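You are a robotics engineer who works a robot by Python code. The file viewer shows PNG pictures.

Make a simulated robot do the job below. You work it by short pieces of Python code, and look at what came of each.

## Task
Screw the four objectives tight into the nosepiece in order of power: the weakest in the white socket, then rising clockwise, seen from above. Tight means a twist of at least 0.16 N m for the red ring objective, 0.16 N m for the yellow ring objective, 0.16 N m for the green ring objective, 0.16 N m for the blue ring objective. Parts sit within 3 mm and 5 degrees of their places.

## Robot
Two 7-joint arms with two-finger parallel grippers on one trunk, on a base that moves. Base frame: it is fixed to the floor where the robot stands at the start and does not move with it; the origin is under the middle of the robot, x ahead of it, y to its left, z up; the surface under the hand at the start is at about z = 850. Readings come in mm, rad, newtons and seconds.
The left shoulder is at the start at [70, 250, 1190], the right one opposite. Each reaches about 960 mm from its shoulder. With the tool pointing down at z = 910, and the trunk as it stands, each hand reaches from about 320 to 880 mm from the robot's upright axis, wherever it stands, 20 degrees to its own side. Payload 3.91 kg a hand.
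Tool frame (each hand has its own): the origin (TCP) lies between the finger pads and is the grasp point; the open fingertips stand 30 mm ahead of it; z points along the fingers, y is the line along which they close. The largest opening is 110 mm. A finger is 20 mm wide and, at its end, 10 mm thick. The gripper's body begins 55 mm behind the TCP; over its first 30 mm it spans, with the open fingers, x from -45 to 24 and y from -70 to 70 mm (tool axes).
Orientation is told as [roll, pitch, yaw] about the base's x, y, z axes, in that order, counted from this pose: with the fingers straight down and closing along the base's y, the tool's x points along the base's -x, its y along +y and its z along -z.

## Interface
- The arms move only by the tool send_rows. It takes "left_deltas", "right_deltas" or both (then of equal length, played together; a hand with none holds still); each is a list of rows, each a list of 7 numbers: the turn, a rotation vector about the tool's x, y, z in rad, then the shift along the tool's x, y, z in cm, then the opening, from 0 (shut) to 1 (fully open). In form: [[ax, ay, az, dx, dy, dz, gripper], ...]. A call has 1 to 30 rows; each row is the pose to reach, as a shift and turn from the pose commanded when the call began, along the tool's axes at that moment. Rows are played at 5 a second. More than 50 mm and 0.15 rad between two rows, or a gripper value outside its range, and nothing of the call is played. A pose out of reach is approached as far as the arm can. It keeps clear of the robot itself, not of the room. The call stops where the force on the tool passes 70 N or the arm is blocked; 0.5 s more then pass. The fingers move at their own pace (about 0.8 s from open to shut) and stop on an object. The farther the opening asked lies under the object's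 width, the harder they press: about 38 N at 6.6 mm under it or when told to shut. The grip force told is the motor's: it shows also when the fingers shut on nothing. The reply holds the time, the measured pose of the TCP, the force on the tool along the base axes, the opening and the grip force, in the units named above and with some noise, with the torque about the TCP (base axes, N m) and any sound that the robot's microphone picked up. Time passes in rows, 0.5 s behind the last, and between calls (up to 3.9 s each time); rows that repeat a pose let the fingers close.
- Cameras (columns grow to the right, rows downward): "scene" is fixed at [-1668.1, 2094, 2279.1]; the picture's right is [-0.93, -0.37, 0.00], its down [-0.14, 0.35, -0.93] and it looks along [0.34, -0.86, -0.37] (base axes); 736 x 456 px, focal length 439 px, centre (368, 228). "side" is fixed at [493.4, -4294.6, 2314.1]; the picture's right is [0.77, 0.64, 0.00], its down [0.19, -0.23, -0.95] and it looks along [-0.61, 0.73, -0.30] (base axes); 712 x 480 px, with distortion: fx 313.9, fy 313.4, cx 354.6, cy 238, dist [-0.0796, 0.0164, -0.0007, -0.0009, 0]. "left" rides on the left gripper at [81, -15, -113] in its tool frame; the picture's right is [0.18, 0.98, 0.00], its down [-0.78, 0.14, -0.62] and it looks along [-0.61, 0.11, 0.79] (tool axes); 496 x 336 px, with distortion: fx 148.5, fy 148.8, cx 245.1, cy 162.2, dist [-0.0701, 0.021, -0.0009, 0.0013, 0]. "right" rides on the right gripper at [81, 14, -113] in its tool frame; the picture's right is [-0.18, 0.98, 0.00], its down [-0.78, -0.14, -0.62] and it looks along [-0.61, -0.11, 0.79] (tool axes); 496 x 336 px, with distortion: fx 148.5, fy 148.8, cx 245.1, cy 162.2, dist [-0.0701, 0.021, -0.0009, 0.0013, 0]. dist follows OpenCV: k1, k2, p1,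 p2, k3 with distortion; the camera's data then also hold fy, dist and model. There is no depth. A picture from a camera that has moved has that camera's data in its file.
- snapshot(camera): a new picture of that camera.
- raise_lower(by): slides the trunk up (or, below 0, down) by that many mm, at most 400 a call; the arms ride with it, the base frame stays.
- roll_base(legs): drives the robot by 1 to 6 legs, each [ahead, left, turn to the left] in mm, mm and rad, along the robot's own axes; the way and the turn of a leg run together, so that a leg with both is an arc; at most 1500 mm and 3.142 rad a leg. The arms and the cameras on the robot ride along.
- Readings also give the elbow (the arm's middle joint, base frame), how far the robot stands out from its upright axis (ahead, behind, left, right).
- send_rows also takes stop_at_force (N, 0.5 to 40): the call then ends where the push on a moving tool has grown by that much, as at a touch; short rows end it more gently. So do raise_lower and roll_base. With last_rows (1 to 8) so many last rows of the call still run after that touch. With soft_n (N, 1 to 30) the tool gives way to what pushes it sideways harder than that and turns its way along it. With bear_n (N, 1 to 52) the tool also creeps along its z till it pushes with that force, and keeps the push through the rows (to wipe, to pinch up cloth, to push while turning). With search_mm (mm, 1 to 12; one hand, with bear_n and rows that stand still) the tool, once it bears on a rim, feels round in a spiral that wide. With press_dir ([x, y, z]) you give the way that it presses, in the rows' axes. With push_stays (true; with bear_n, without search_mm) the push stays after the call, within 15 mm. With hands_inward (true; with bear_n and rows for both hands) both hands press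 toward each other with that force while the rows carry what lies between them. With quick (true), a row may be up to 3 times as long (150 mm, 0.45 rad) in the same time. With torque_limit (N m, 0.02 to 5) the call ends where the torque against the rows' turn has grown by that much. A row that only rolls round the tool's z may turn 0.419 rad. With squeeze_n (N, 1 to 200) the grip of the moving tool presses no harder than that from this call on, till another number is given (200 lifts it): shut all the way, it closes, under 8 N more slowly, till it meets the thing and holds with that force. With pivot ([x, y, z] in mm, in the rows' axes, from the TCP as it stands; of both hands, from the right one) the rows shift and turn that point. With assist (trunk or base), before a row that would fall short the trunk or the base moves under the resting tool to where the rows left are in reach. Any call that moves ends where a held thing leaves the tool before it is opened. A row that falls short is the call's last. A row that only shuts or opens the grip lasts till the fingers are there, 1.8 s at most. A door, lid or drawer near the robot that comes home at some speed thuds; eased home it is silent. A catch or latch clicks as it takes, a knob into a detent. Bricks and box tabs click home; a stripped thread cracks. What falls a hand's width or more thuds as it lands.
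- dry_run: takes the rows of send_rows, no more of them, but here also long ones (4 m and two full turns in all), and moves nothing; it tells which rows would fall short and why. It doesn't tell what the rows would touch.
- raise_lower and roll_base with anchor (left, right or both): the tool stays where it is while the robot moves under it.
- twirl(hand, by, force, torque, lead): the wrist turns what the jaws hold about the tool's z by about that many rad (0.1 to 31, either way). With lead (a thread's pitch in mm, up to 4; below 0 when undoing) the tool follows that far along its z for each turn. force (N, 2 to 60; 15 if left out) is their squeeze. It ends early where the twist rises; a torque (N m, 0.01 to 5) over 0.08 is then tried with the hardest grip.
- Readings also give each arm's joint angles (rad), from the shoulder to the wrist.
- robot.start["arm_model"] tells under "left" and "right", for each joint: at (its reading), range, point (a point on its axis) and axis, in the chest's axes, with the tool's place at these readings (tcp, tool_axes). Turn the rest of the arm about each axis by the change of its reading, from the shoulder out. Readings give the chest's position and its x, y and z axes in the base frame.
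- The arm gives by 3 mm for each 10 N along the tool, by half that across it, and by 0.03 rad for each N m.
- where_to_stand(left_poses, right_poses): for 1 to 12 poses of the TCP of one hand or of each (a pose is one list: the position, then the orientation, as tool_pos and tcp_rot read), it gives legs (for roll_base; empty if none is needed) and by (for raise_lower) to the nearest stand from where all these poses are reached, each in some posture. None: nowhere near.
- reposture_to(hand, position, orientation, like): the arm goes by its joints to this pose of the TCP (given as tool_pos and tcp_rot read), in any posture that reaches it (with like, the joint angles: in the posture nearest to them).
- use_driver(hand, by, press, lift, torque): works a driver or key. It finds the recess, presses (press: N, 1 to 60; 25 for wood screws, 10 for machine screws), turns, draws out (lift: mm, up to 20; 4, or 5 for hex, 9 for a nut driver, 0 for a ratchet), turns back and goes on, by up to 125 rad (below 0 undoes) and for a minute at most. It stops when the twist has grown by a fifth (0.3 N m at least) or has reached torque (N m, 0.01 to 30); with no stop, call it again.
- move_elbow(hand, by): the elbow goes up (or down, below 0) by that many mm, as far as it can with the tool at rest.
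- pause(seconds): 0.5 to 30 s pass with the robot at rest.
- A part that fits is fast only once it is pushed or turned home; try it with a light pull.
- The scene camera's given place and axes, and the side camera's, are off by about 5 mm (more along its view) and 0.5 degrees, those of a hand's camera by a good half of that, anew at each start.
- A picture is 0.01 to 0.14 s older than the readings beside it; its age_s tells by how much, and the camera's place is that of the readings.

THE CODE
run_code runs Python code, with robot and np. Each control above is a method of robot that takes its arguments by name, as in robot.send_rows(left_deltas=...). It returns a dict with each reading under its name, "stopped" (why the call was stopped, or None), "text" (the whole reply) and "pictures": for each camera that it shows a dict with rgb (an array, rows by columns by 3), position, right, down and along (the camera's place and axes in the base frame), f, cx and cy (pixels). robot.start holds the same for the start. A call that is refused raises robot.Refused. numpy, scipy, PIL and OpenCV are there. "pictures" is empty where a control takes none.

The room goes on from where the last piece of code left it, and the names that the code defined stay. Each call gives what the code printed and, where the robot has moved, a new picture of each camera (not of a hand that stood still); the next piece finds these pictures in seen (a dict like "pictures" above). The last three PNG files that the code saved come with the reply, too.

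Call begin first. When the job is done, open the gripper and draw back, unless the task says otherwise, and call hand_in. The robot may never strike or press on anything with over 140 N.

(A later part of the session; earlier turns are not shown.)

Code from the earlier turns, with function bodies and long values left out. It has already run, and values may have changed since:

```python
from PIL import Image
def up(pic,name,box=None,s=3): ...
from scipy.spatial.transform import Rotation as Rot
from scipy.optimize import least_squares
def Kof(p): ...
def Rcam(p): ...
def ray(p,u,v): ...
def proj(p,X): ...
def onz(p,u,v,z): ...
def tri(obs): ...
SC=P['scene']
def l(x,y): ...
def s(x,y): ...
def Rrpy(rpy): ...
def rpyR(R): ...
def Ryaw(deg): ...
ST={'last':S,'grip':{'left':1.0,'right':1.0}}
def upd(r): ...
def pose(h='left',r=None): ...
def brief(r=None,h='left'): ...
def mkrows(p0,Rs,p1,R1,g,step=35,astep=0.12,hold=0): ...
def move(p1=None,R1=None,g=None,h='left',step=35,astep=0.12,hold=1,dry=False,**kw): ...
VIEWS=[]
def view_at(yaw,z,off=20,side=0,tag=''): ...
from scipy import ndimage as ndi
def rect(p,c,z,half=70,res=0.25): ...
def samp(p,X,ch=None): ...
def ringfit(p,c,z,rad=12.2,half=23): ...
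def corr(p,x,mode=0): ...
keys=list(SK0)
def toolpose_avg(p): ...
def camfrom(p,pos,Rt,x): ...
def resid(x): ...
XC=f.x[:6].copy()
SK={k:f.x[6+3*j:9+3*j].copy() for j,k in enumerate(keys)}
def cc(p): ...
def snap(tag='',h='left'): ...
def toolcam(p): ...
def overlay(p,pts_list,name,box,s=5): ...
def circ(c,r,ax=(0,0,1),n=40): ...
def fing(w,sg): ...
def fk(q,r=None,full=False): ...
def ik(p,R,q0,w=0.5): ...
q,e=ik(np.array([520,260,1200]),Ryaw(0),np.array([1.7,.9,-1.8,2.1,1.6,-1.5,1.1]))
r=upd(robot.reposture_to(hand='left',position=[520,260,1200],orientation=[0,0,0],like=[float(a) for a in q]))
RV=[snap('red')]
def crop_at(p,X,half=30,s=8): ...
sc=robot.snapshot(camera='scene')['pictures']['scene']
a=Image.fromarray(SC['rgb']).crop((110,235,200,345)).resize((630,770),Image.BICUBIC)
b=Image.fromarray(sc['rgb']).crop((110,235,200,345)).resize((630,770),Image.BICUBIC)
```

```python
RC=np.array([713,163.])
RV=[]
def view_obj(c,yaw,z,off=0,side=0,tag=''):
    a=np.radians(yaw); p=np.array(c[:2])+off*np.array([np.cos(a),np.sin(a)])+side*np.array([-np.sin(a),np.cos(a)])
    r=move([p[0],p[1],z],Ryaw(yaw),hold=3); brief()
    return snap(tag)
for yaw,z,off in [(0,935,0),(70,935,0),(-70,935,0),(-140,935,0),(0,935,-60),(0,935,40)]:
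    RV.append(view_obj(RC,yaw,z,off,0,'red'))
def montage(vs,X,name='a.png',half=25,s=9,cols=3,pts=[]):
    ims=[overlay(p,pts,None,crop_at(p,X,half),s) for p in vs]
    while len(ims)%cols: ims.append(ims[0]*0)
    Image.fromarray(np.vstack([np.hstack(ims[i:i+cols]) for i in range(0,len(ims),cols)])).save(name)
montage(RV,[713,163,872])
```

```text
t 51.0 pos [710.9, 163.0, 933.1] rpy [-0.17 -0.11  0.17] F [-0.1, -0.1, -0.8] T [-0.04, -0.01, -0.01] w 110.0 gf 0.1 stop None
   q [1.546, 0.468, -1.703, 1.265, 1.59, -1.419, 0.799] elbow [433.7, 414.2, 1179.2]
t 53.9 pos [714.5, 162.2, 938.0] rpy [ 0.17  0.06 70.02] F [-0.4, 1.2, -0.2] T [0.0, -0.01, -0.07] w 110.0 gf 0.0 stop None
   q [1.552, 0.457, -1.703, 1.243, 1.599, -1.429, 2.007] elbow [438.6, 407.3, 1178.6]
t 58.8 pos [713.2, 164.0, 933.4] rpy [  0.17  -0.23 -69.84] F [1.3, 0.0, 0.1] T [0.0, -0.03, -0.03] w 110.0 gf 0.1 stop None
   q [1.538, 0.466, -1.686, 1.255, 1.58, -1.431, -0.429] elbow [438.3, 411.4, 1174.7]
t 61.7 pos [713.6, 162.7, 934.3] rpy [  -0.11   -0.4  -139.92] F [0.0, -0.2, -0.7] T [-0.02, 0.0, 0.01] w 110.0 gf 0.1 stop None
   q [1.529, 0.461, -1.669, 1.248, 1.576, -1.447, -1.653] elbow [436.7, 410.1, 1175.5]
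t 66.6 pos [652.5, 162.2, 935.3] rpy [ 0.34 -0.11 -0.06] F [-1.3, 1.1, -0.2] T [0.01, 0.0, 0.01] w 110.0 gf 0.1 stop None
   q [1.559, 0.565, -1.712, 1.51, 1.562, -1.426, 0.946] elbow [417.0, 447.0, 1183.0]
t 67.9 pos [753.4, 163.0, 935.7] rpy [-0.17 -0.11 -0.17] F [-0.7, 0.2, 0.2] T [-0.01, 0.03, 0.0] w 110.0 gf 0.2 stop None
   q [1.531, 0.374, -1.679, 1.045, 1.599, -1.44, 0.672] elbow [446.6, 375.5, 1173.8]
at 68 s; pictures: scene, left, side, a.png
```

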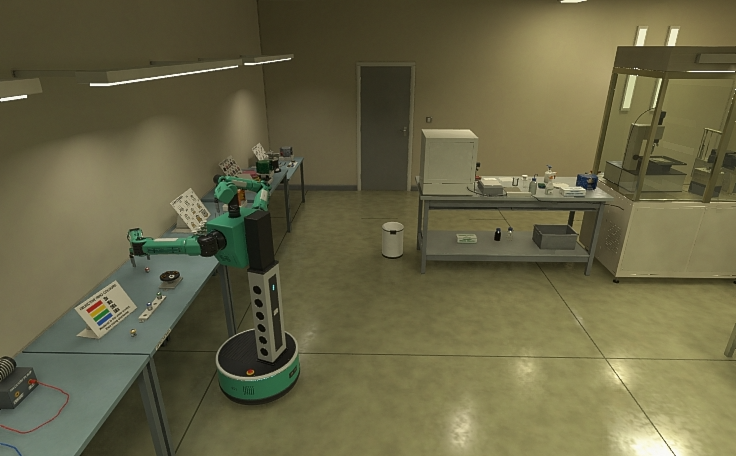

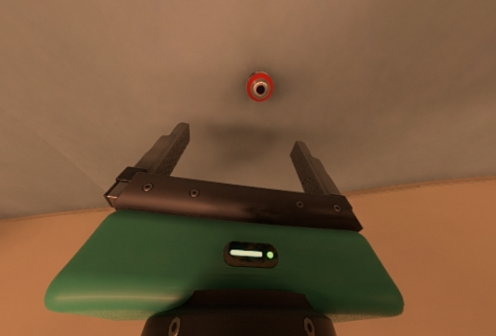

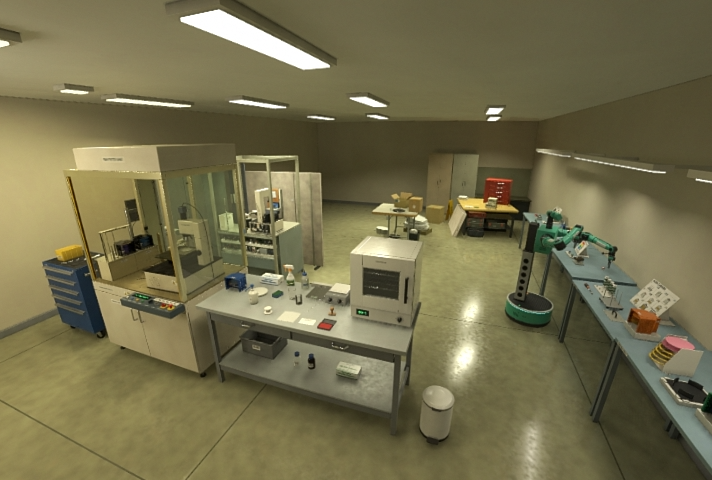

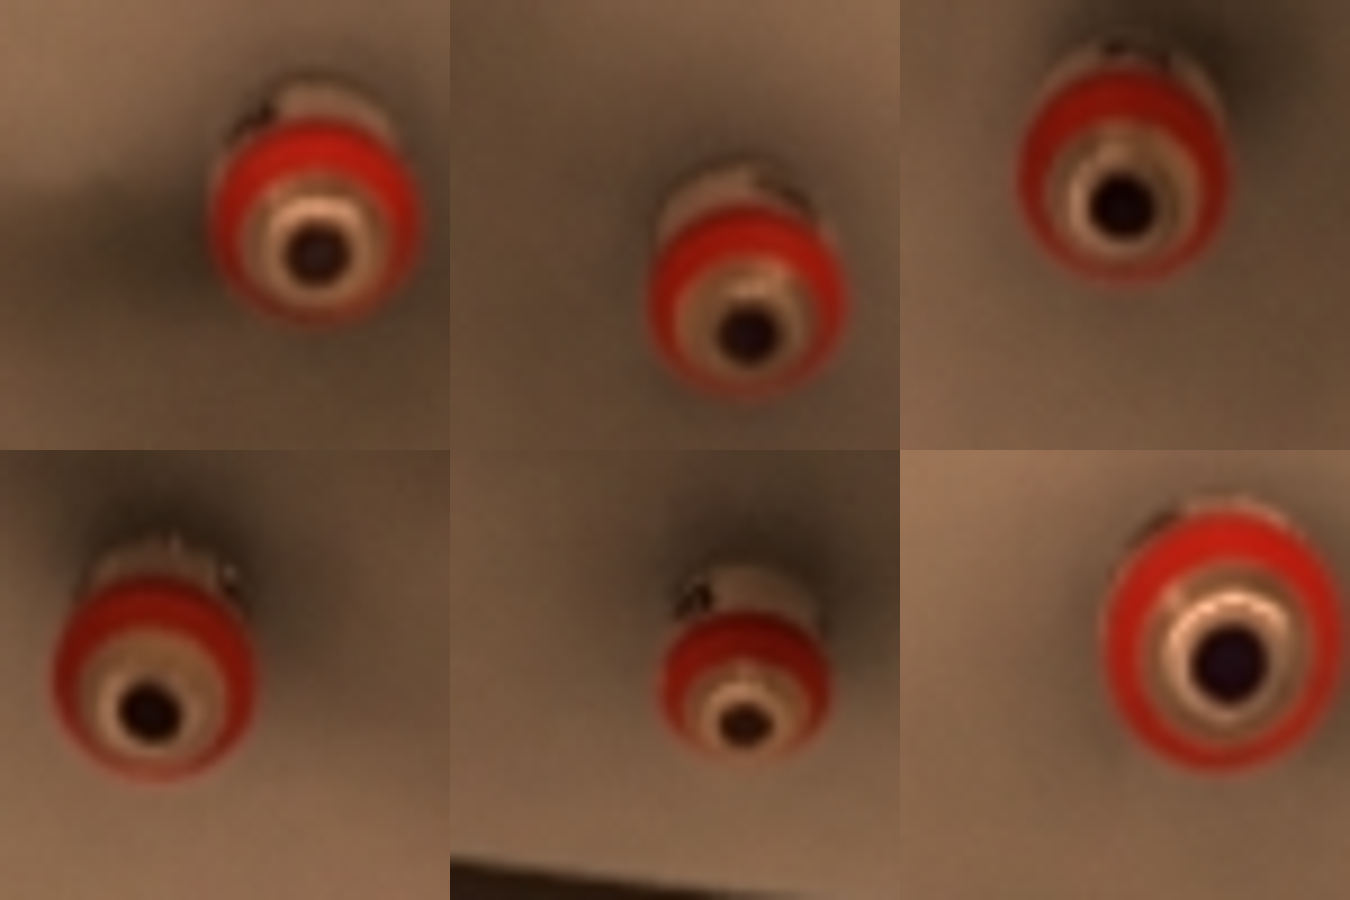

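```python
def darkc(p,uv,rad=5):
    im=p['rgb'][...,0].astype(float); u,v=uv
    for it in range(4):
        yy,xx=np.mgrid[int(v)-9:int(v)+10,int(u)-9:int(u)+10]; w=im[yy,xx]; m=np.hypot(xx-u,yy-v)<rad
        lo_=w[m].min(); th=lo_+0.5*(np.median(w[(np.hypot(xx-u,yy-v)<rad+1.5)&(np.hypot(xx-u,yy-v)>rad-.5)])-lo_)
        ww=np.clip(th-w,0,(th-lo_)*.6)*m; u=(ww*xx).sum()/ww.sum(); v=(ww*yy).sum()/ww.sum()
    return u,v
def frommont(vs,X,pts,half=25,s=9,cols=3):
    out=[]
    for i,(p,(x,y)) in enumerate(zip(vs,pts)):
        b=crop_at(p,X,half); out.append((p,b[0]+(x-(i%cols)*2*half*s+.5)/s-.5,b[1]+(y-(i//cols)*2*half*s+.5)/s-.5))
    return out
ob=frommont(RV,[713,163,872],[(317,255),(748,334),(1122,207),(150,713),(745,725),(1230,664)])
ob=[(p,*darkc(p,(u,v))) for p,u,v in ob]
XR,e=tri(ob);print(XR,e)
montage(RV,XR-[0,0,10],pts=[circ(XR,4),circ(XR-[0,0,7],13.5),circ(XR-[0,0,13],13.5),circ(XR-[0,0,30],13)],half=20,s=11)
```

```text
[706.344 172.173 888.452] [array([-0.5,  0. ]), array([-0.2, -0. ]), array([-0.1, -0.4]), array([-0.4,  0.2]), array([0.4, 0. ]), array([-0.4,  0.4])]
at 68 s; pictures: a.png
```

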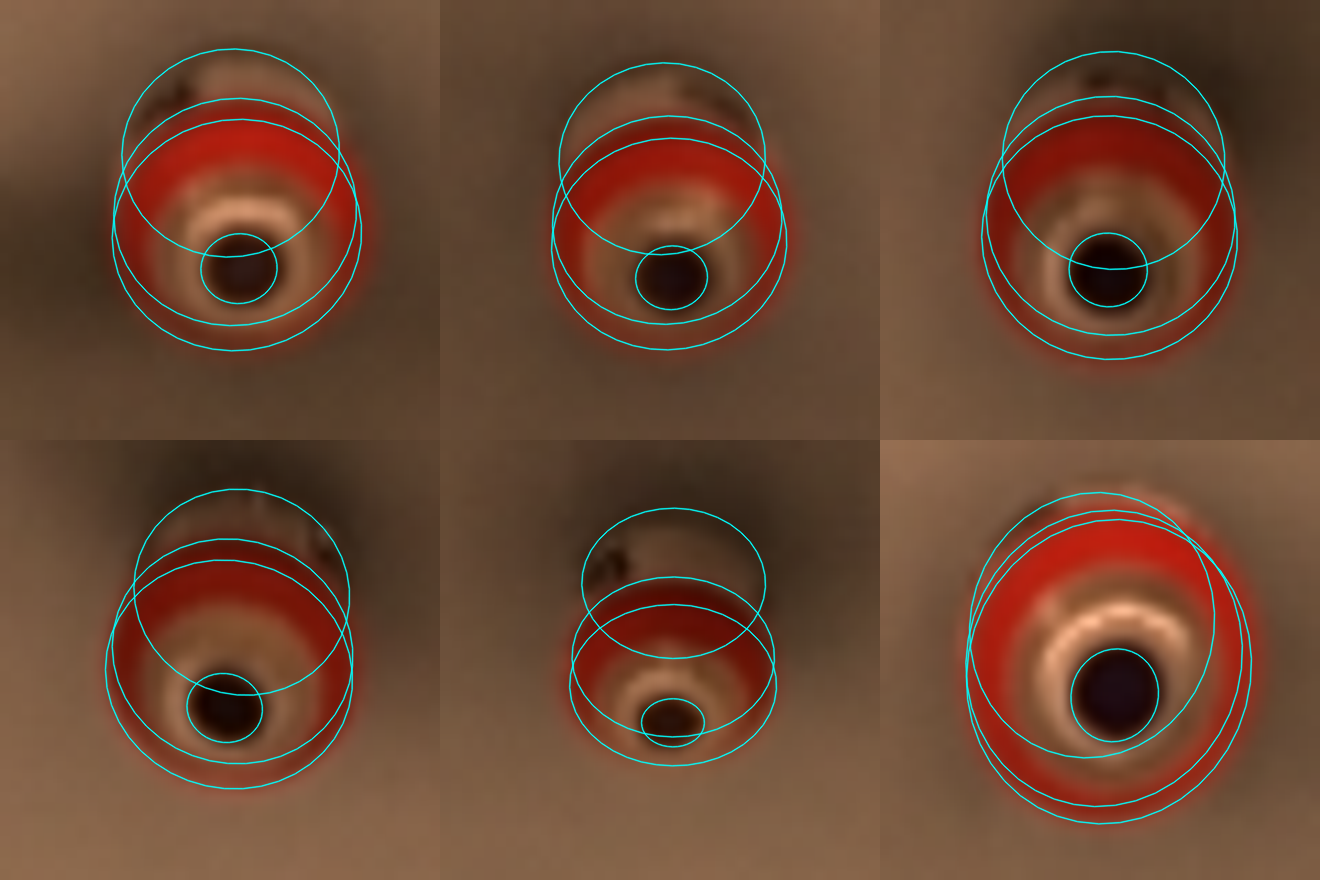

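```python
move([740,150,960],Ryaw(0)); move([680,60,930],Ryaw(0))
FV=[]
for g in (1.0,0.6,0.3,0.1):
    move(g=g,hold=6); brief(); snap('f'); FV.append(VIEWS[-1])
ims=[overlay(toolcam(p),[fing(p['w'],1),fing(p['w'],-1)],None,(150,110,330,200),5) for p in FV]
Image.fromarray(np.vstack([np.hstack(ims[:2]),np.hstack(ims[2:])])).save('a.png')
move([680,60,893],Ryaw(0),hold=2); brief()
r=move([680,60,872],Ryaw(0),step=1.0,hold=0,stop_at_force=3); print(r['text'])
r=upd(robot.pause(seconds=1)); brief(); print(r['left_mean force'])
move([680,60,930],Ryaw(0)); brief()
```

```text
t 71.6 pos [678.3, 59.2, 929.8] rpy [ 0.4   0.11 -0.17] F [-0.5, 0.7, 0.6] T [-0.02, 0.0, 0.01] w 110.0 gf 0.0 stop None
   q [1.552, 0.314, -1.705, 1.306, 1.585, -1.435, 0.99] elbow [456.2, 355.9, 1174.0]
t 73.6 pos [678.6, 59.0, 929.9] rpy [ 0.46  0.23 -0.17] F [-0.5, -0.1, -0.9] T [0.0, 0.01, 0.02] w 66.1 gf 0.1 stop None
   q [1.552, 0.312, -1.705, 1.302, 1.587, -1.438, 0.99] elbow [456.8, 355.7, 1171.9]
t 75.6 pos [678.0, 59.7, 930.0] rpy [ 0.11  0.11 -0.11] F [-0.2, 0.2, 0.2] T [0.03, 0.0, 0.0] w 32.9 gf 0.0 stop None
   q [1.55, 0.318, -1.702, 1.309, 1.585, -1.431, 0.99] elbow [458.0, 358.0, 1173.8]
t 77.4 pos [678.7, 59.7, 930.0] rpy [ 0.11  0.11 -0.11] F [0.6, 0.7, 0.9] T [0.01, 0.01, 0.01] w 11.0 gf 0.1 stop None
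   q [1.55, 0.316, -1.702, 1.306, 1.587, -1.433, 0.988] elbow [458.0, 358.0, 1173.8]
t 78.4 pos [678.4, 60.4, 892.1] rpy [ 0.23  0.11 -0.11] F [0.5, 0.1, 0.2] T [-0.01, 0.0, 0.01] w 11.0 gf 0.0 stop None
   q [1.496, 0.307, -1.714, 1.281, 1.546, -1.391, 0.979] elbow [455.3, 351.6, 1150.8]
STOPPED stopped in row 15 (left hand): the force on the tool changed by as much as was asked; the commanded pose now lies on the row's line, as far along as the tool got
clock: 81.9
left_tool_pos: [680.2, 60.4, 881.2]
left_tcp_rot: [0.004, 0.002, -0.002]
left_wrist_force: [0.5, 0.5, -0.6]
left_ft_torque: [0.0, 0.02, -0.02]
left_grip_width: 10.9
left_gripper_force: 0.2
left_joint angles: [1.477, 0.298, -1.717, 1.262, 1.534, -1.379, 0.972]
left_elbow: [451.5, 347.5, 1143.5]
right_tool_pos: [377.8, -283.9, 1225.3]
right_tcp_rot: [0.0, 0.001, 0.002]
right_wrist_force: [0.1, -0.3, 0.3]
right_ft_torque: [-0.01, 0.01, -0.04]
right_grip_width: 110.1
right_gripper_force: 0.0
right_joint angles: [1.993, 1.105, -1.299, 2.208, -1.0, 1.951, -1.899]
right_elbow: [246.5, -600.8, 1270.4]
left joints allow a turn about the tool's z of: [3.84, -1.92]
trunk travel left (down, up): [-619.0, 321.0]
robot x, y, heading: [-0.8, -1.0, -0.001]
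stands out: [735.0, 290.0, 426.0, 675.0]
chest position: [4.6, -0.3, 1184.7]
chest axes: [[1.0, 0.0, -0.0039], [0.0, 1.0, 0.001], [0.0039, -0.001, 1.0]]
stopped in row 15 (left hand): the force on the tool changed by as much as was asked; the commanded pose now lies on the row's line, as far along as the tool got
t 82.9 pos [680.2, 60.3, 881.2] rpy [ 0.11  0.11 -0.11] F [0.3, 0.3, 0.0] T [-0.01, -0.01, 0.02] w 11.0 gf 0.1 stop None
   q [1.477, 0.298, -1.717, 1.262, 1.534, -1.379, 0.97] elbow [451.5, 347.5, 1143.5]
[0.01, 0.03, 0.28]
t 83.9 pos [681.5, 62.6, 928.2] rpy [-0.29  0.    0.46] F [-0.6, 0.5, 0.3] T [0.05, 0.01, -0.01] w 11.0 gf 0.0 stop None
   q [1.529, 0.319, -1.672, 1.297, 1.564, -1.443, 0.988] elbow [456.8, 355.7, 1164.8]
at 84 s; pictures: scene, left, side, a.png
```

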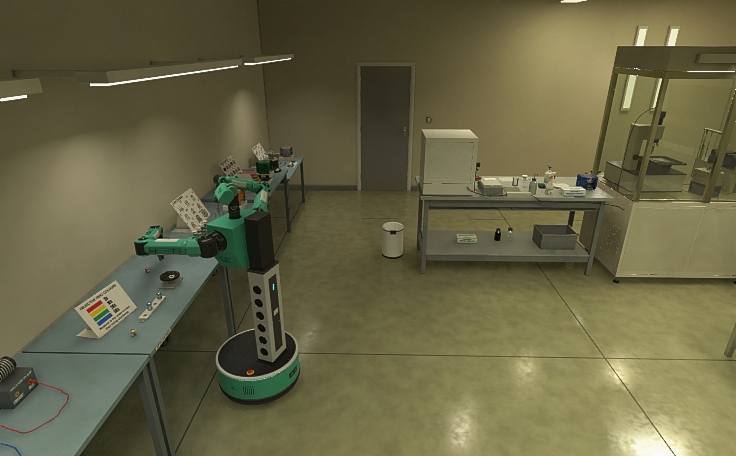

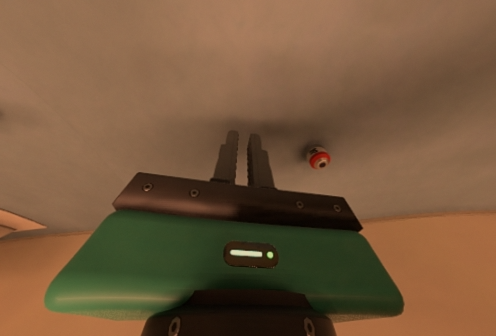

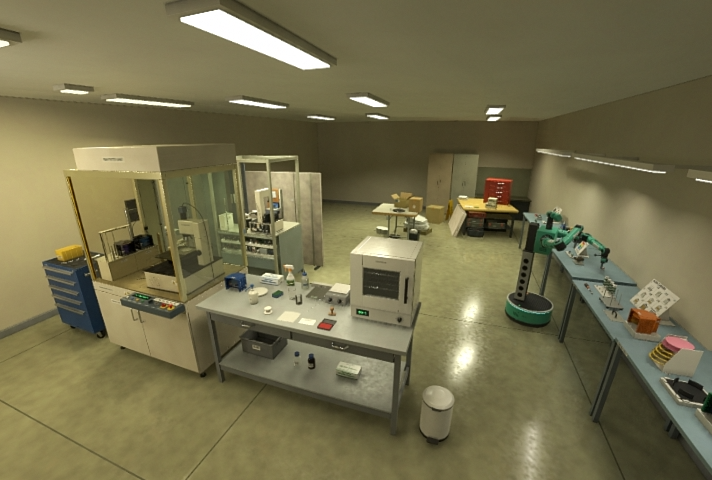

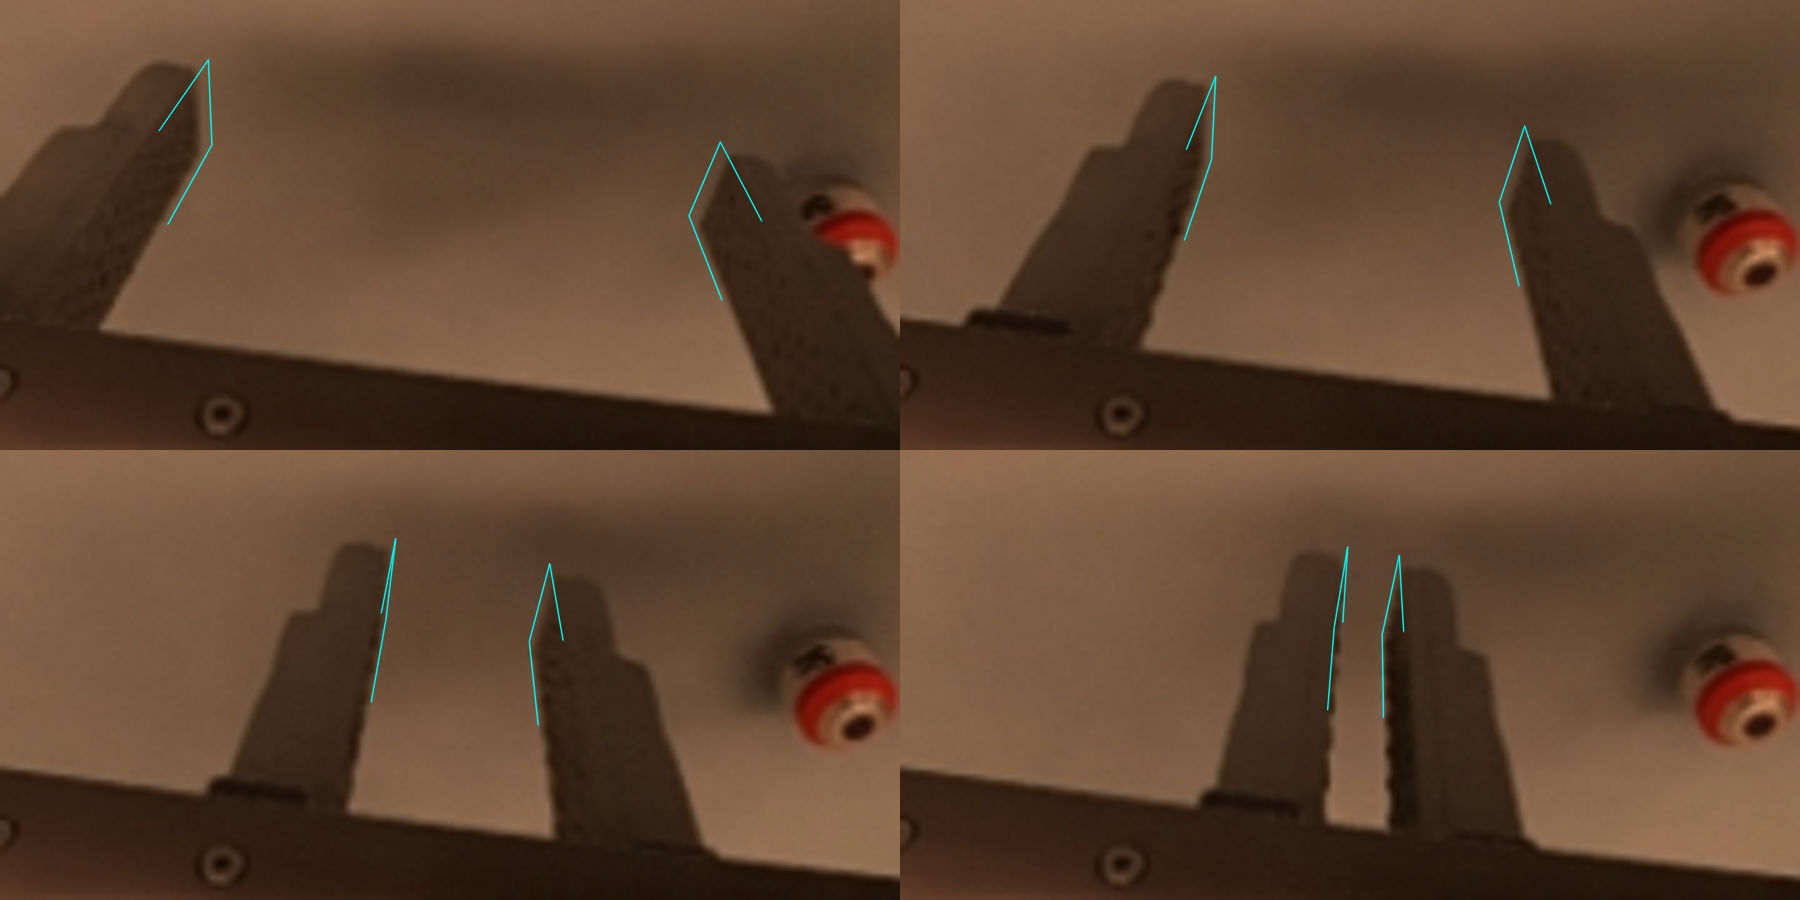

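```python
move([600,150,1030],Ryaw(0),g=1.0)
TV=[]
NC=np.array([436,236,923.])
for yaw,roll,pitch in [(0,0,0),(0,0,-28),(0,0,25),(0,-28,0),(0,22,0),(-90,0,-28),(-90,0,25),(-180,0,-25),(0,0,0)]:
    R=Ryaw(yaw)@Rot.from_euler('xy',[roll,pitch],degrees=True).as_matrix()
    p=NC-R@np.array([15,0,100])
    rr=move(p,R,dry=True)
    if 'every row' not in rr['text']: continue
    move(p,R,hold=3); brief(); snap('nt'); TV.append(VIEWS[-1])
ims=[v['rgb'][0:220,100:400] for v in TV]
while len(ims)%3: ims.append(ims[0]*0)
up(np.vstack([np.hstack(ims[i:i+3]) for i in range(0,len(ims),3)]),'a.png',None,1.4)
```

```text
every row is in reach
t 87.5 pos [447.6, 236.0, 1024.0] rpy [ 0.06 -0.29  0.4 ] F [-0.3, 0.2, -0.9] T [0.0, 0.05, 0.0] w 110.1 gf 0.0 stop None
   q [1.723, 1.004, -1.634, 2.231, 1.667, -1.569, 1.23] elbow [301.0, 578.4, 1214.4]
left hand would fall short: row 3 (row 3: joint 4 at its end (1 is at the shoulder); short by 13.0 mm and 0.122 rad; the last pose is in reach with the trunk moved by -150.0 mm; with assist the robot looks for a place from which the rows are in reach)
every row is in reach
t 89.2 pos [493.4, 234.7, 1007.6] rpy [-0.17 25.21 -0.23] F [0.6, 0.6, -0.1] T [0.02, 0.02, 0.01] w 110.1 gf 0.1 stop None
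   q [1.639, 0.84, -1.655, 1.834, 1.977, -1.761, 1.016] elbow [350.3, 531.2, 1194.4]
every row is in reach
t 91.0 pos [451.2, 190.5, 1011.3] rpy [28.25 -0.4  -0.29] F [-0.5, 1.2, 0.0] T [0.0, -0.03, 0.01] w 110.1 gf 0.0 stop None
   q [1.885, 0.583, -1.92, 2.143, 1.658, -1.777, 1.496] elbow [399.7, 457.2, 1279.9]
every row is in reach
t 94.0 pos [449.7, 272.4, 1015.1] rpy [-22.23   0.     0.4 ] F [0.6, 0.2, 0.1] T [0.0, -0.01, 0.01] w 110.1 gf 0.1 stop None
   q [1.74, 1.272, -1.728, 2.194, 1.857, -1.239, 0.881] elbow [207.0, 626.4, 1199.5]
every row is in reach
t 97.5 pos [437.8, 271.0, 1018.8] rpy [ -0.4  -28.13 -90.01] F [0.1, 0.1, -0.2] T [0.02, -0.01, 0.04] w 110.1 gf 0.0 stop None
   q [1.641, 1.328, -1.641, 2.213, 1.913, -1.189, -0.757] elbow [184.7, 633.4, 1192.3]
every row is in reach
t 100.4 pos [434.6, 180.4, 1006.9] rpy [  0.17  25.15 -89.84] F [0.2, 0.4, 0.1] T [0.03, 0.02, -0.05] w 110.1 gf 0.1 stop None
   q [1.817, 0.599, -1.855, 2.185, 1.642, -1.777, -0.019] elbow [400.6, 461.2, 1263.0]
every row is in reach
t 105.1 pos [465.1, 235.2, 1019.3] rpy [   0.06  -25.32 -179.91] F [-0.3, 0.2, -0.6] T [0.0, 0.03, 0.02] w 110.1 gf 0.1 stop None
   q [1.63, 0.881, -1.635, 1.929, 1.983, -1.754, -2.065] elbow [339.5, 545.9, 1201.9]
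every row is in reach
t 111.2 pos [451.0, 236.5, 1022.7] rpy [ 0.23 -0.29  0.06] F [0.6, 0.6, -0.2] T [-0.01, 0.0, 0.02] w 110.1 gf 0.1 stop None
   q [1.918, 0.979, -1.881, 2.225, 1.703, -1.442, 1.21] elbow [300.0, 570.9, 1259.6]
at 111 s; pictures: scene, left, side, a.png
```

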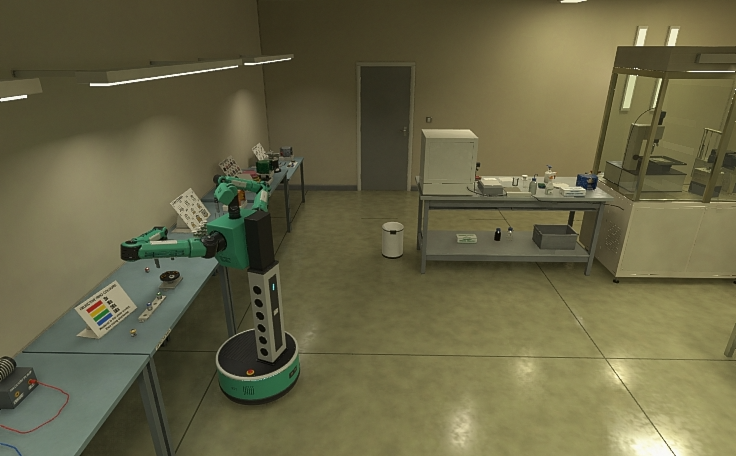

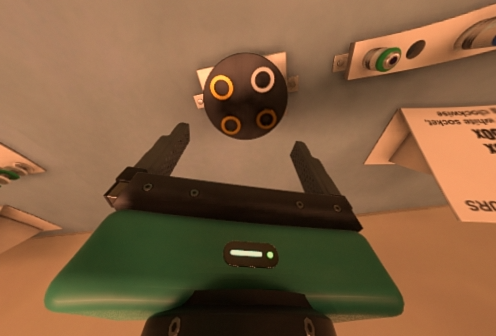

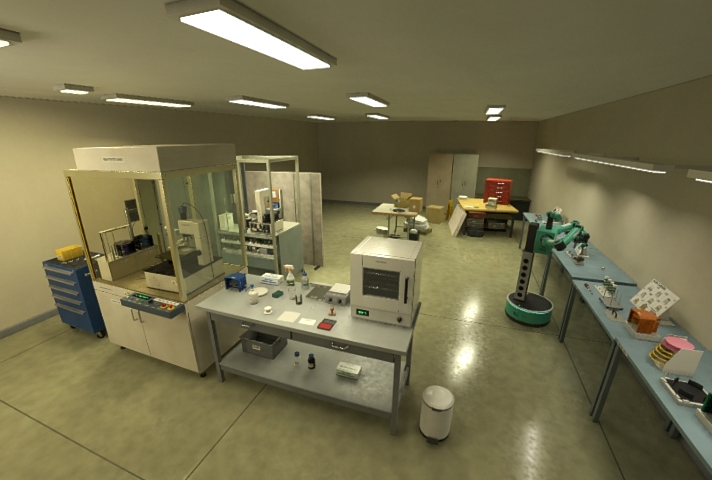

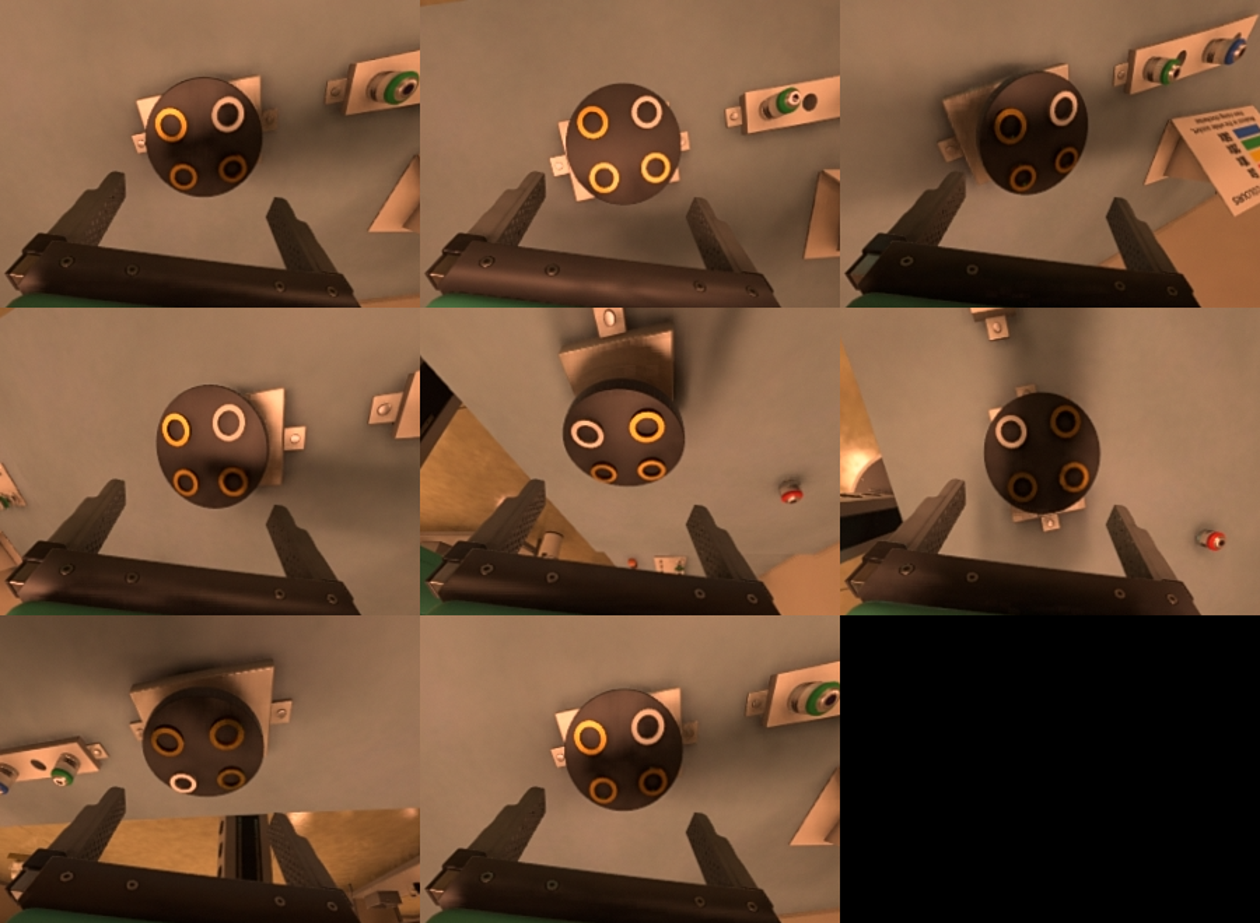

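```python
BV=VIEWS[:13]+TV
OB2=[]
for i,p in enumerate(BV):
    for k in keys:
        q=cc(p); X,ri,ro,sc=ringfit(q,SK[k][:2],925,half=20); OB2.append((i,k,proj(q,X)[0],ri,ro,sc))
print(np.round([o[5] for o in OB2[52:]],2)); print(np.mean([o[3:5] for o in OB2],0))
NV=len(BV)
def resid(x):
    out=[];d=x[18:].reshape(NV,6)
    cs=[camfrom(p,p['ap']+d[i,:3],Rot.from_rotvec(d[i,3:]).as_matrix()@p['aR'],x[:6]) for i,p in enumerate(BV)]
    Xs=x[6:18].reshape(4,3)
    for i in range(NV):
        out+=list(((proj(cs[i],Xs)-np.array([o[2] for o in OB2[4*i:4*i+4]]))/0.08).ravel())
    return np.r_[out,x[:3]/4,x[3:6]/0.006,(d[:,:3]/0.6).ravel(),(d[:,3:]/0.0015).ravel()]
x0=np.r_[XC,np.ravel([SK[k] for k in keys]),np.zeros(6*NV)]
f=least_squares(resid,x0,loss='soft_l1',f_scale=2,x_scale=np.r_[1,1,1,.005,.005,.005,np.ones(12),np.tile([1,1,1,.005,.005,.005],NV)])
print(f.x[:3],np.degrees(f.x[3:6]),'rms px',.08*np.sqrt(np.mean(f.fun[:len(OB2)*2]**2))); print(f.x[6:18].reshape(4,3))
cov=np.linalg.inv(f.jac.T@f.jac); print(np.sqrt(np.diag(cov))[:18])
print(f.x[18:].reshape(NV,6)[:,:3].T)
XC=f.x[:6].copy(); SK={k:f.x[6+3*j:9+3*j].copy() for j,k in enumerate(keys)}
ims=[overlay(toolcam(p),[fing(p['w'],1),fing(p['w'],-1)],None,(150,110,330,200),5) for p in FV]
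Image.fromarray(np.vstack([np.hstack(ims[:2]),np.hstack(ims[2:])])).save('a.png')
XR,e=tri([(cc(p),u,v) for p,u,v in ob]);print(XR,e)
```

```text
[0.84 0.77 0.84 0.75 0.93 0.92 0.88 0.9  0.84 0.77 0.79 0.62 0.95 0.89 0.83 0.77 0.92 0.7  0.79 0.84 0.81 0.82 0.74 0.77 0.8  0.63 0.72 0.82 0.86 0.8  0.84
 0.75]
[ 9.933 14.812]
[-1.696  3.108  3.247] [-0.56   0.029  0.405] rms px 0.0381806097156572
[[401.45  252.627 922.085]
 [419.837 201.83  922.114]
 [470.638 220.122 922.08 ]
 [452.275 270.93  922.024]]
[0.398 0.408 1.038 0.001 0.003 0.003 0.226 0.211 0.595 0.203 0.207 0.596 0.228 0.206 0.593 0.225 0.234 0.592]
[[ 0.565 -0.225  0.599  0.5   -0.216  0.444  0.653 -0.438  0.291 -0.619 -0.278 -0.473 -0.138  0.373  0.157 -0.485 -1.146 -0.442  0.438  0.057  0.178]
 [ 0.479 -0.27  -0.11  -0.572  0.162 -0.277  0.184 -0.348  0.618 -0.107  0.137  0.309  0.363 -0.185  0.198  0.042  0.001 -0.307 -0.116 -0.091 -0.07 ]
 [ 0.852 -0.093 -0.125  0.163 -0.278 -0.383 -0.212 -0.192  0.237  0.013 -0.248 -0.543  0.004 -0.007  0.073 -0.086 -0.135  0.297  0.152  0.086  0.567]]
[706.366 172.164 885.304] [array([-0.5,  0. ]), array([-0.2, -0. ]), array([-0.1, -0.4]), array([-0.3,  0.2]), array([0.5, 0. ]), array([-0.5,  0.4])]
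at 111 s; pictures: a.png
```

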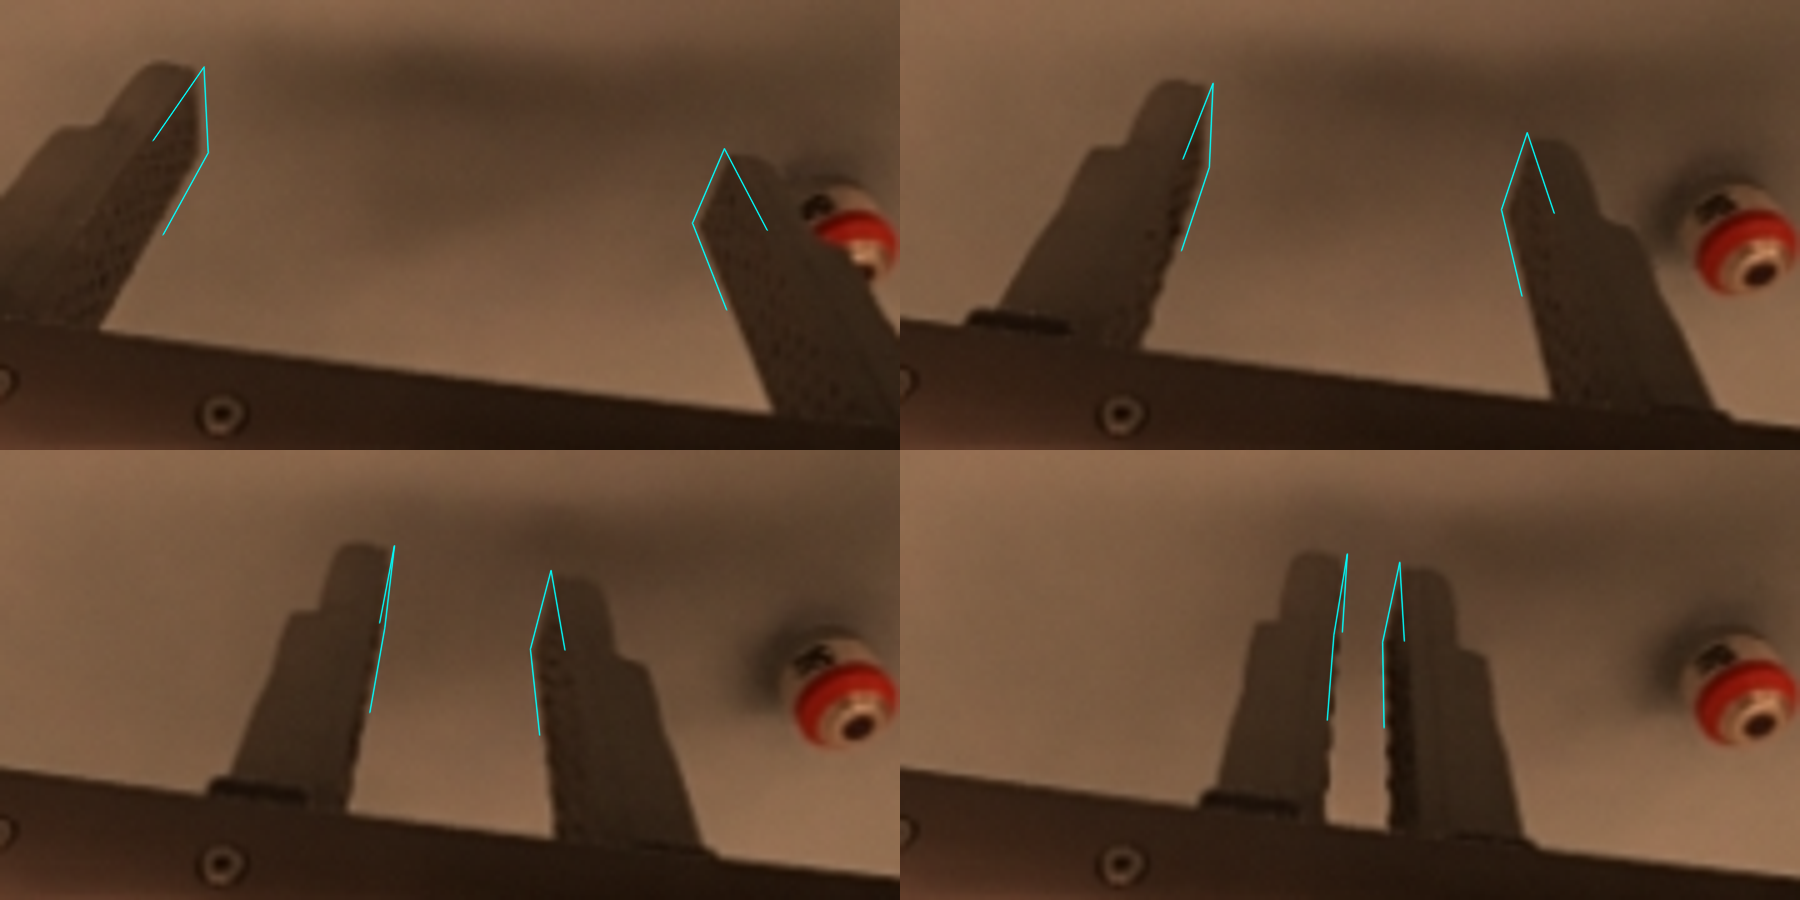

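```python
def rel(d,g=None,w=(0,0,0),step=35,astep=.12,hold=1,h='left',**kw):
    # d, w in base axes, relative to the commanded pose
    if g is None: g=ST['grip'][h]
    p0,Rs=pose(h)
    rows=mkrows(p0,Rs,p0+np.array(d,float),Rot.from_rotvec(w).as_matrix()@Rs,g,step,astep,hold)
    r=upd(robot.send_rows(**{h+'_deltas':rows},**kw)); ST['grip'][h]=g
    if r['stopped']: print('STOPPED',r['stopped'])
    return r
def lens_in(p,Xguess,rad=5,search=7):
    u,v=proj(p,Xguess)[0]; im=ndi.gaussian_filter(p['rgb'][...,0].astype(float),1.2); im=im-ndi.gaussian_filter(p['rgb'][...,0].astype(float),4)
    a=im[int(v)-search:int(v)+search+1,int(u)-search:int(u)+search+1]; i,j=np.unravel_index(a.argmin(),a.shape)
    u,v=darkc(p,(int(u)-search+j,int(v)-search+i),rad)
    return onz(p,u,v,Xguess[2]),(u,v)
move([XR[0]-30,XR[1],1000],Ryaw(0),g=0.55)
move([XR[0],XR[1],930],Ryaw(0),hold=3); brief()
p=snap('red'); X,uv=lens_in(p,XR); print(X,'offset from tool',X-p['ap'])
montage([p],XR,half=45,s=10,cols=1,pts=[circ(X,4),circ(X-[0,0,7],14.3),circ(X-[0,0,25],13.5)])
```

```text
t 114.5 pos [709.3, 172.5, 929.7] rpy [ 0.06 -0.06  0.  ] F [-0.8, 0.7, 0.5] T [0.0, 0.02, 0.03] w 60.5 gf 0.0 stop None
   q [1.642, 0.469, -1.883, 1.283, 1.71, -1.318, 0.785] elbow [433.2, 415.8, 1211.2]
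[706.871 171.634 885.304] offset from tool [ -1.978  -1.111 -44.073]
at 115 s; pictures: scene, left, side, a.png
```

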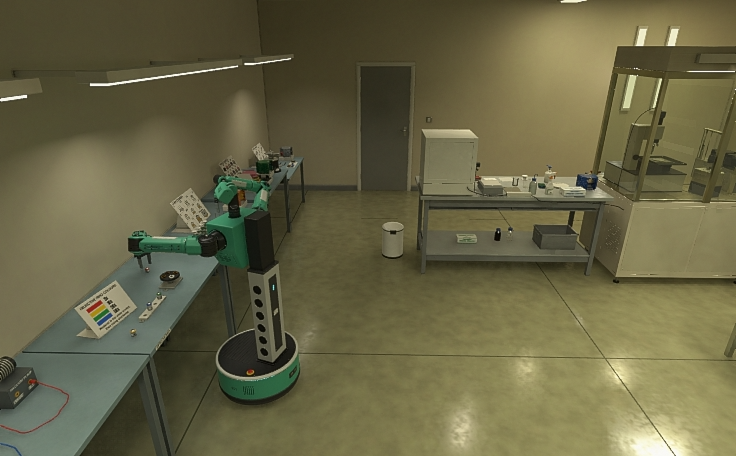

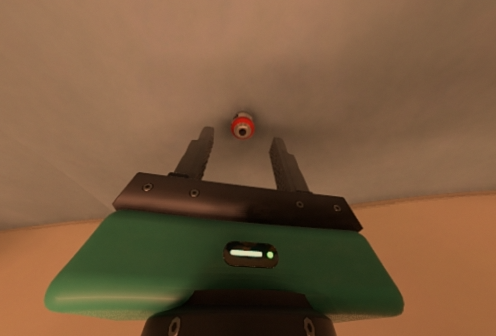

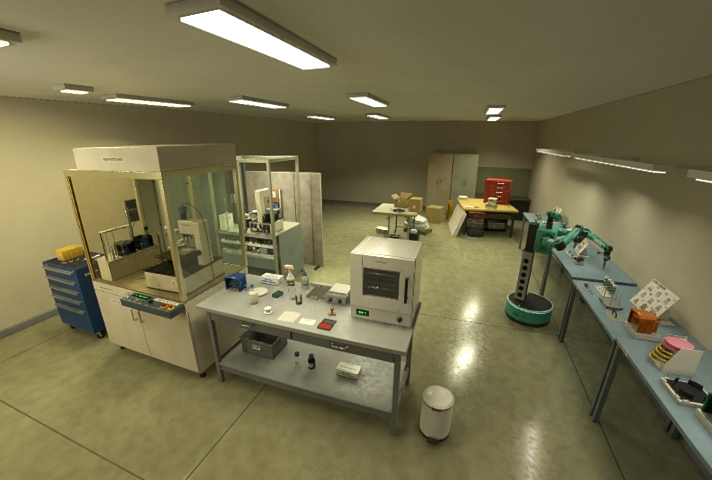

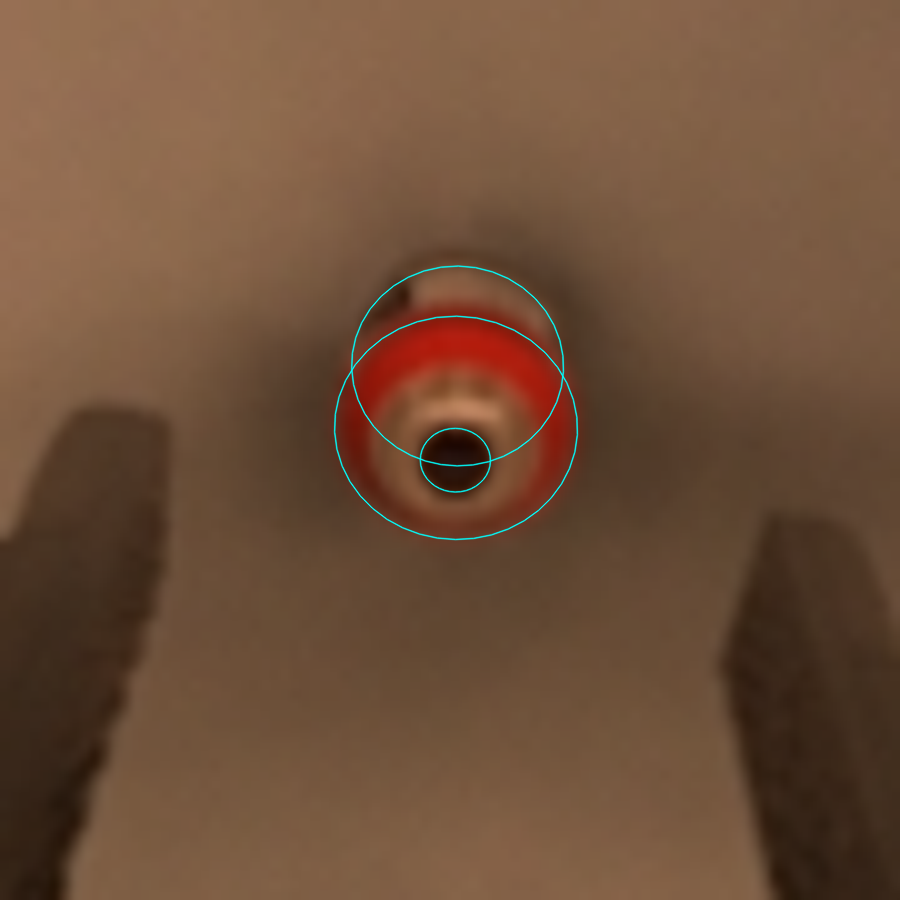

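```python
d=X-p['ap']
rel([d[0],d[1],-12],hold=2)
rel([0,0,893.5-(p['ap'][2]-12)],step=5,hold=3,stop_at_force=5); brief()
p=snap('red'); X,uv=lens_in(p,XR,rad=6); print(X,'offset from tool',X-p['ap'], p['ap'])
montage([p],XR,half=45,s=10,cols=1,pts=[circ(X,4),circ(X-[0,0,7],14.3),circ(X-[0,0,25],13.5)])
```

```text
t 117.0 pos [706.5, 170.7, 894.0] rpy [ 0.06 -0.06  0.  ] F [0.7, 0.7, -0.7] T [0.0, 0.01, 0.0] w 60.5 gf 0.1 stop None
   q [1.588, 0.459, -1.887, 1.267, 1.676, -1.278, 0.791] elbow [436.9, 411.3, 1192.2]
[706.531 171.482 885.304] offset from tool [-0.215  0.722 -8.593] [706.746 170.76  893.898]
at 117 s; pictures: scene, left, side, a.png
```

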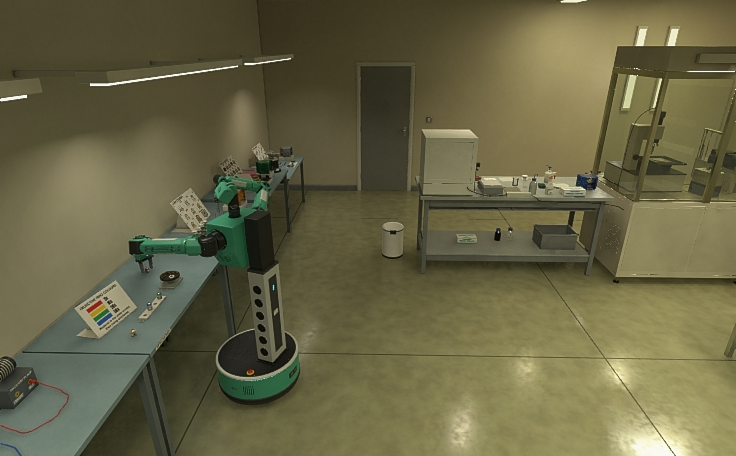

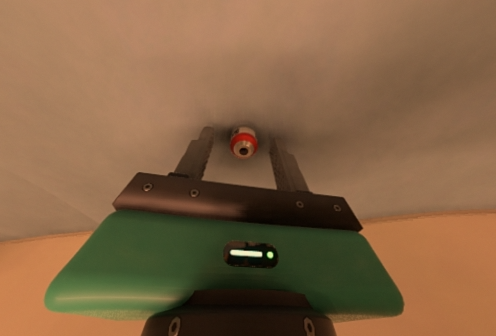

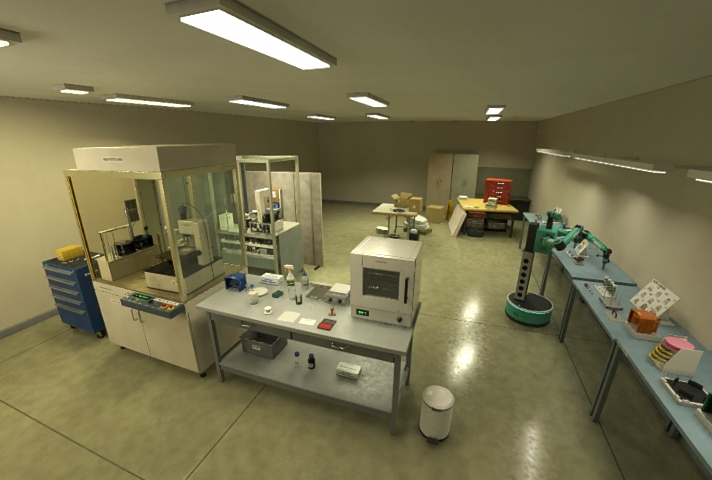

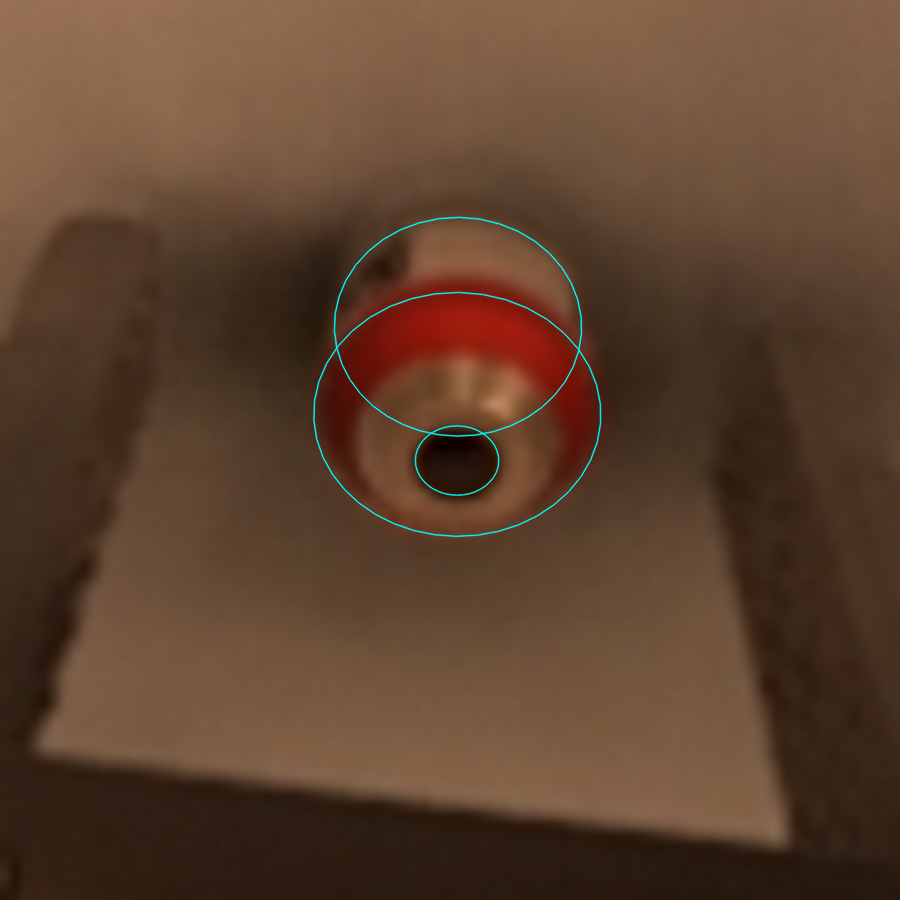

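```python
rel([-0.2,0.6,0],g=0.33,hold=3)
rel([0,0,0],g=0,hold=8,squeeze_n=6); brief()
rel([0,0,0],g=0,hold=4,squeeze_n=30); brief()
p1=snap('redg'); ZG=p1['ap'][2]
def held(p,zt):
    q=toolcam(p); X,uv=lens_in(q,np.array([0,0,zt]),rad=6); return X
print(held(p1,ZG-XR[2]))
rel([0,0,15],step=5); brief()
rel([0,0,100]); brief()
p=snap('redg');print(held(p,ZG-XR[2]))
montage([toolcam(p1),toolcam(p)],[0,0,15],half=35,s=10,cols=2)
```

```text
t 121.0 pos [706.6, 172.0, 894.9] rpy [ 0.46 -0.29  0.06] F [0.4, -0.1, -1.0] T [-0.01, 0.0, -0.02] w 26.4 gf 6.5 stop None
   q [1.588, 0.457, -1.888, 1.265, 1.672, -1.279, 0.792] elbow [436.9, 411.3, 1192.2]
t 122.1 pos [706.4, 172.2, 894.9] rpy [-0.06 -0.4  -0.06] F [0.1, 0.5, -0.1] T [0.0, 0.01, 0.02] w 25.6 gf 28.6 stop None
   q [1.587, 0.463, -1.885, 1.271, 1.672, -1.274, 0.791] elbow [434.4, 411.0, 1189.1]
[ 0.793 -0.164  9.192]
t 123.3 pos [706.7, 172.5, 910.0] rpy [-0.06 -0.4  -0.06] F [-0.5, 0.1, -1.5] T [-0.02, -0.02, 0.01] w 25.6 gf 28.7 stop None
   q [1.606, 0.471, -1.874, 1.283, 1.679, -1.297, 0.794] elbow [436.6, 414.3, 1198.7]
t 124.5 pos [706.5, 171.3, 1009.5] rpy [-0.06 -0.29  0.06] F [1.6, 0.0, -0.6] T [-0.02, 0.02, 0.01] w 25.6 gf 28.1 stop None
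   q [1.742, 0.483, -1.834, 1.307, 1.761, -1.426, 0.791] elbow [428.6, 416.2, 1248.0]
[ 0.758 -0.161  9.192]
at 125 s; pictures: scene, left, side, a.png
```

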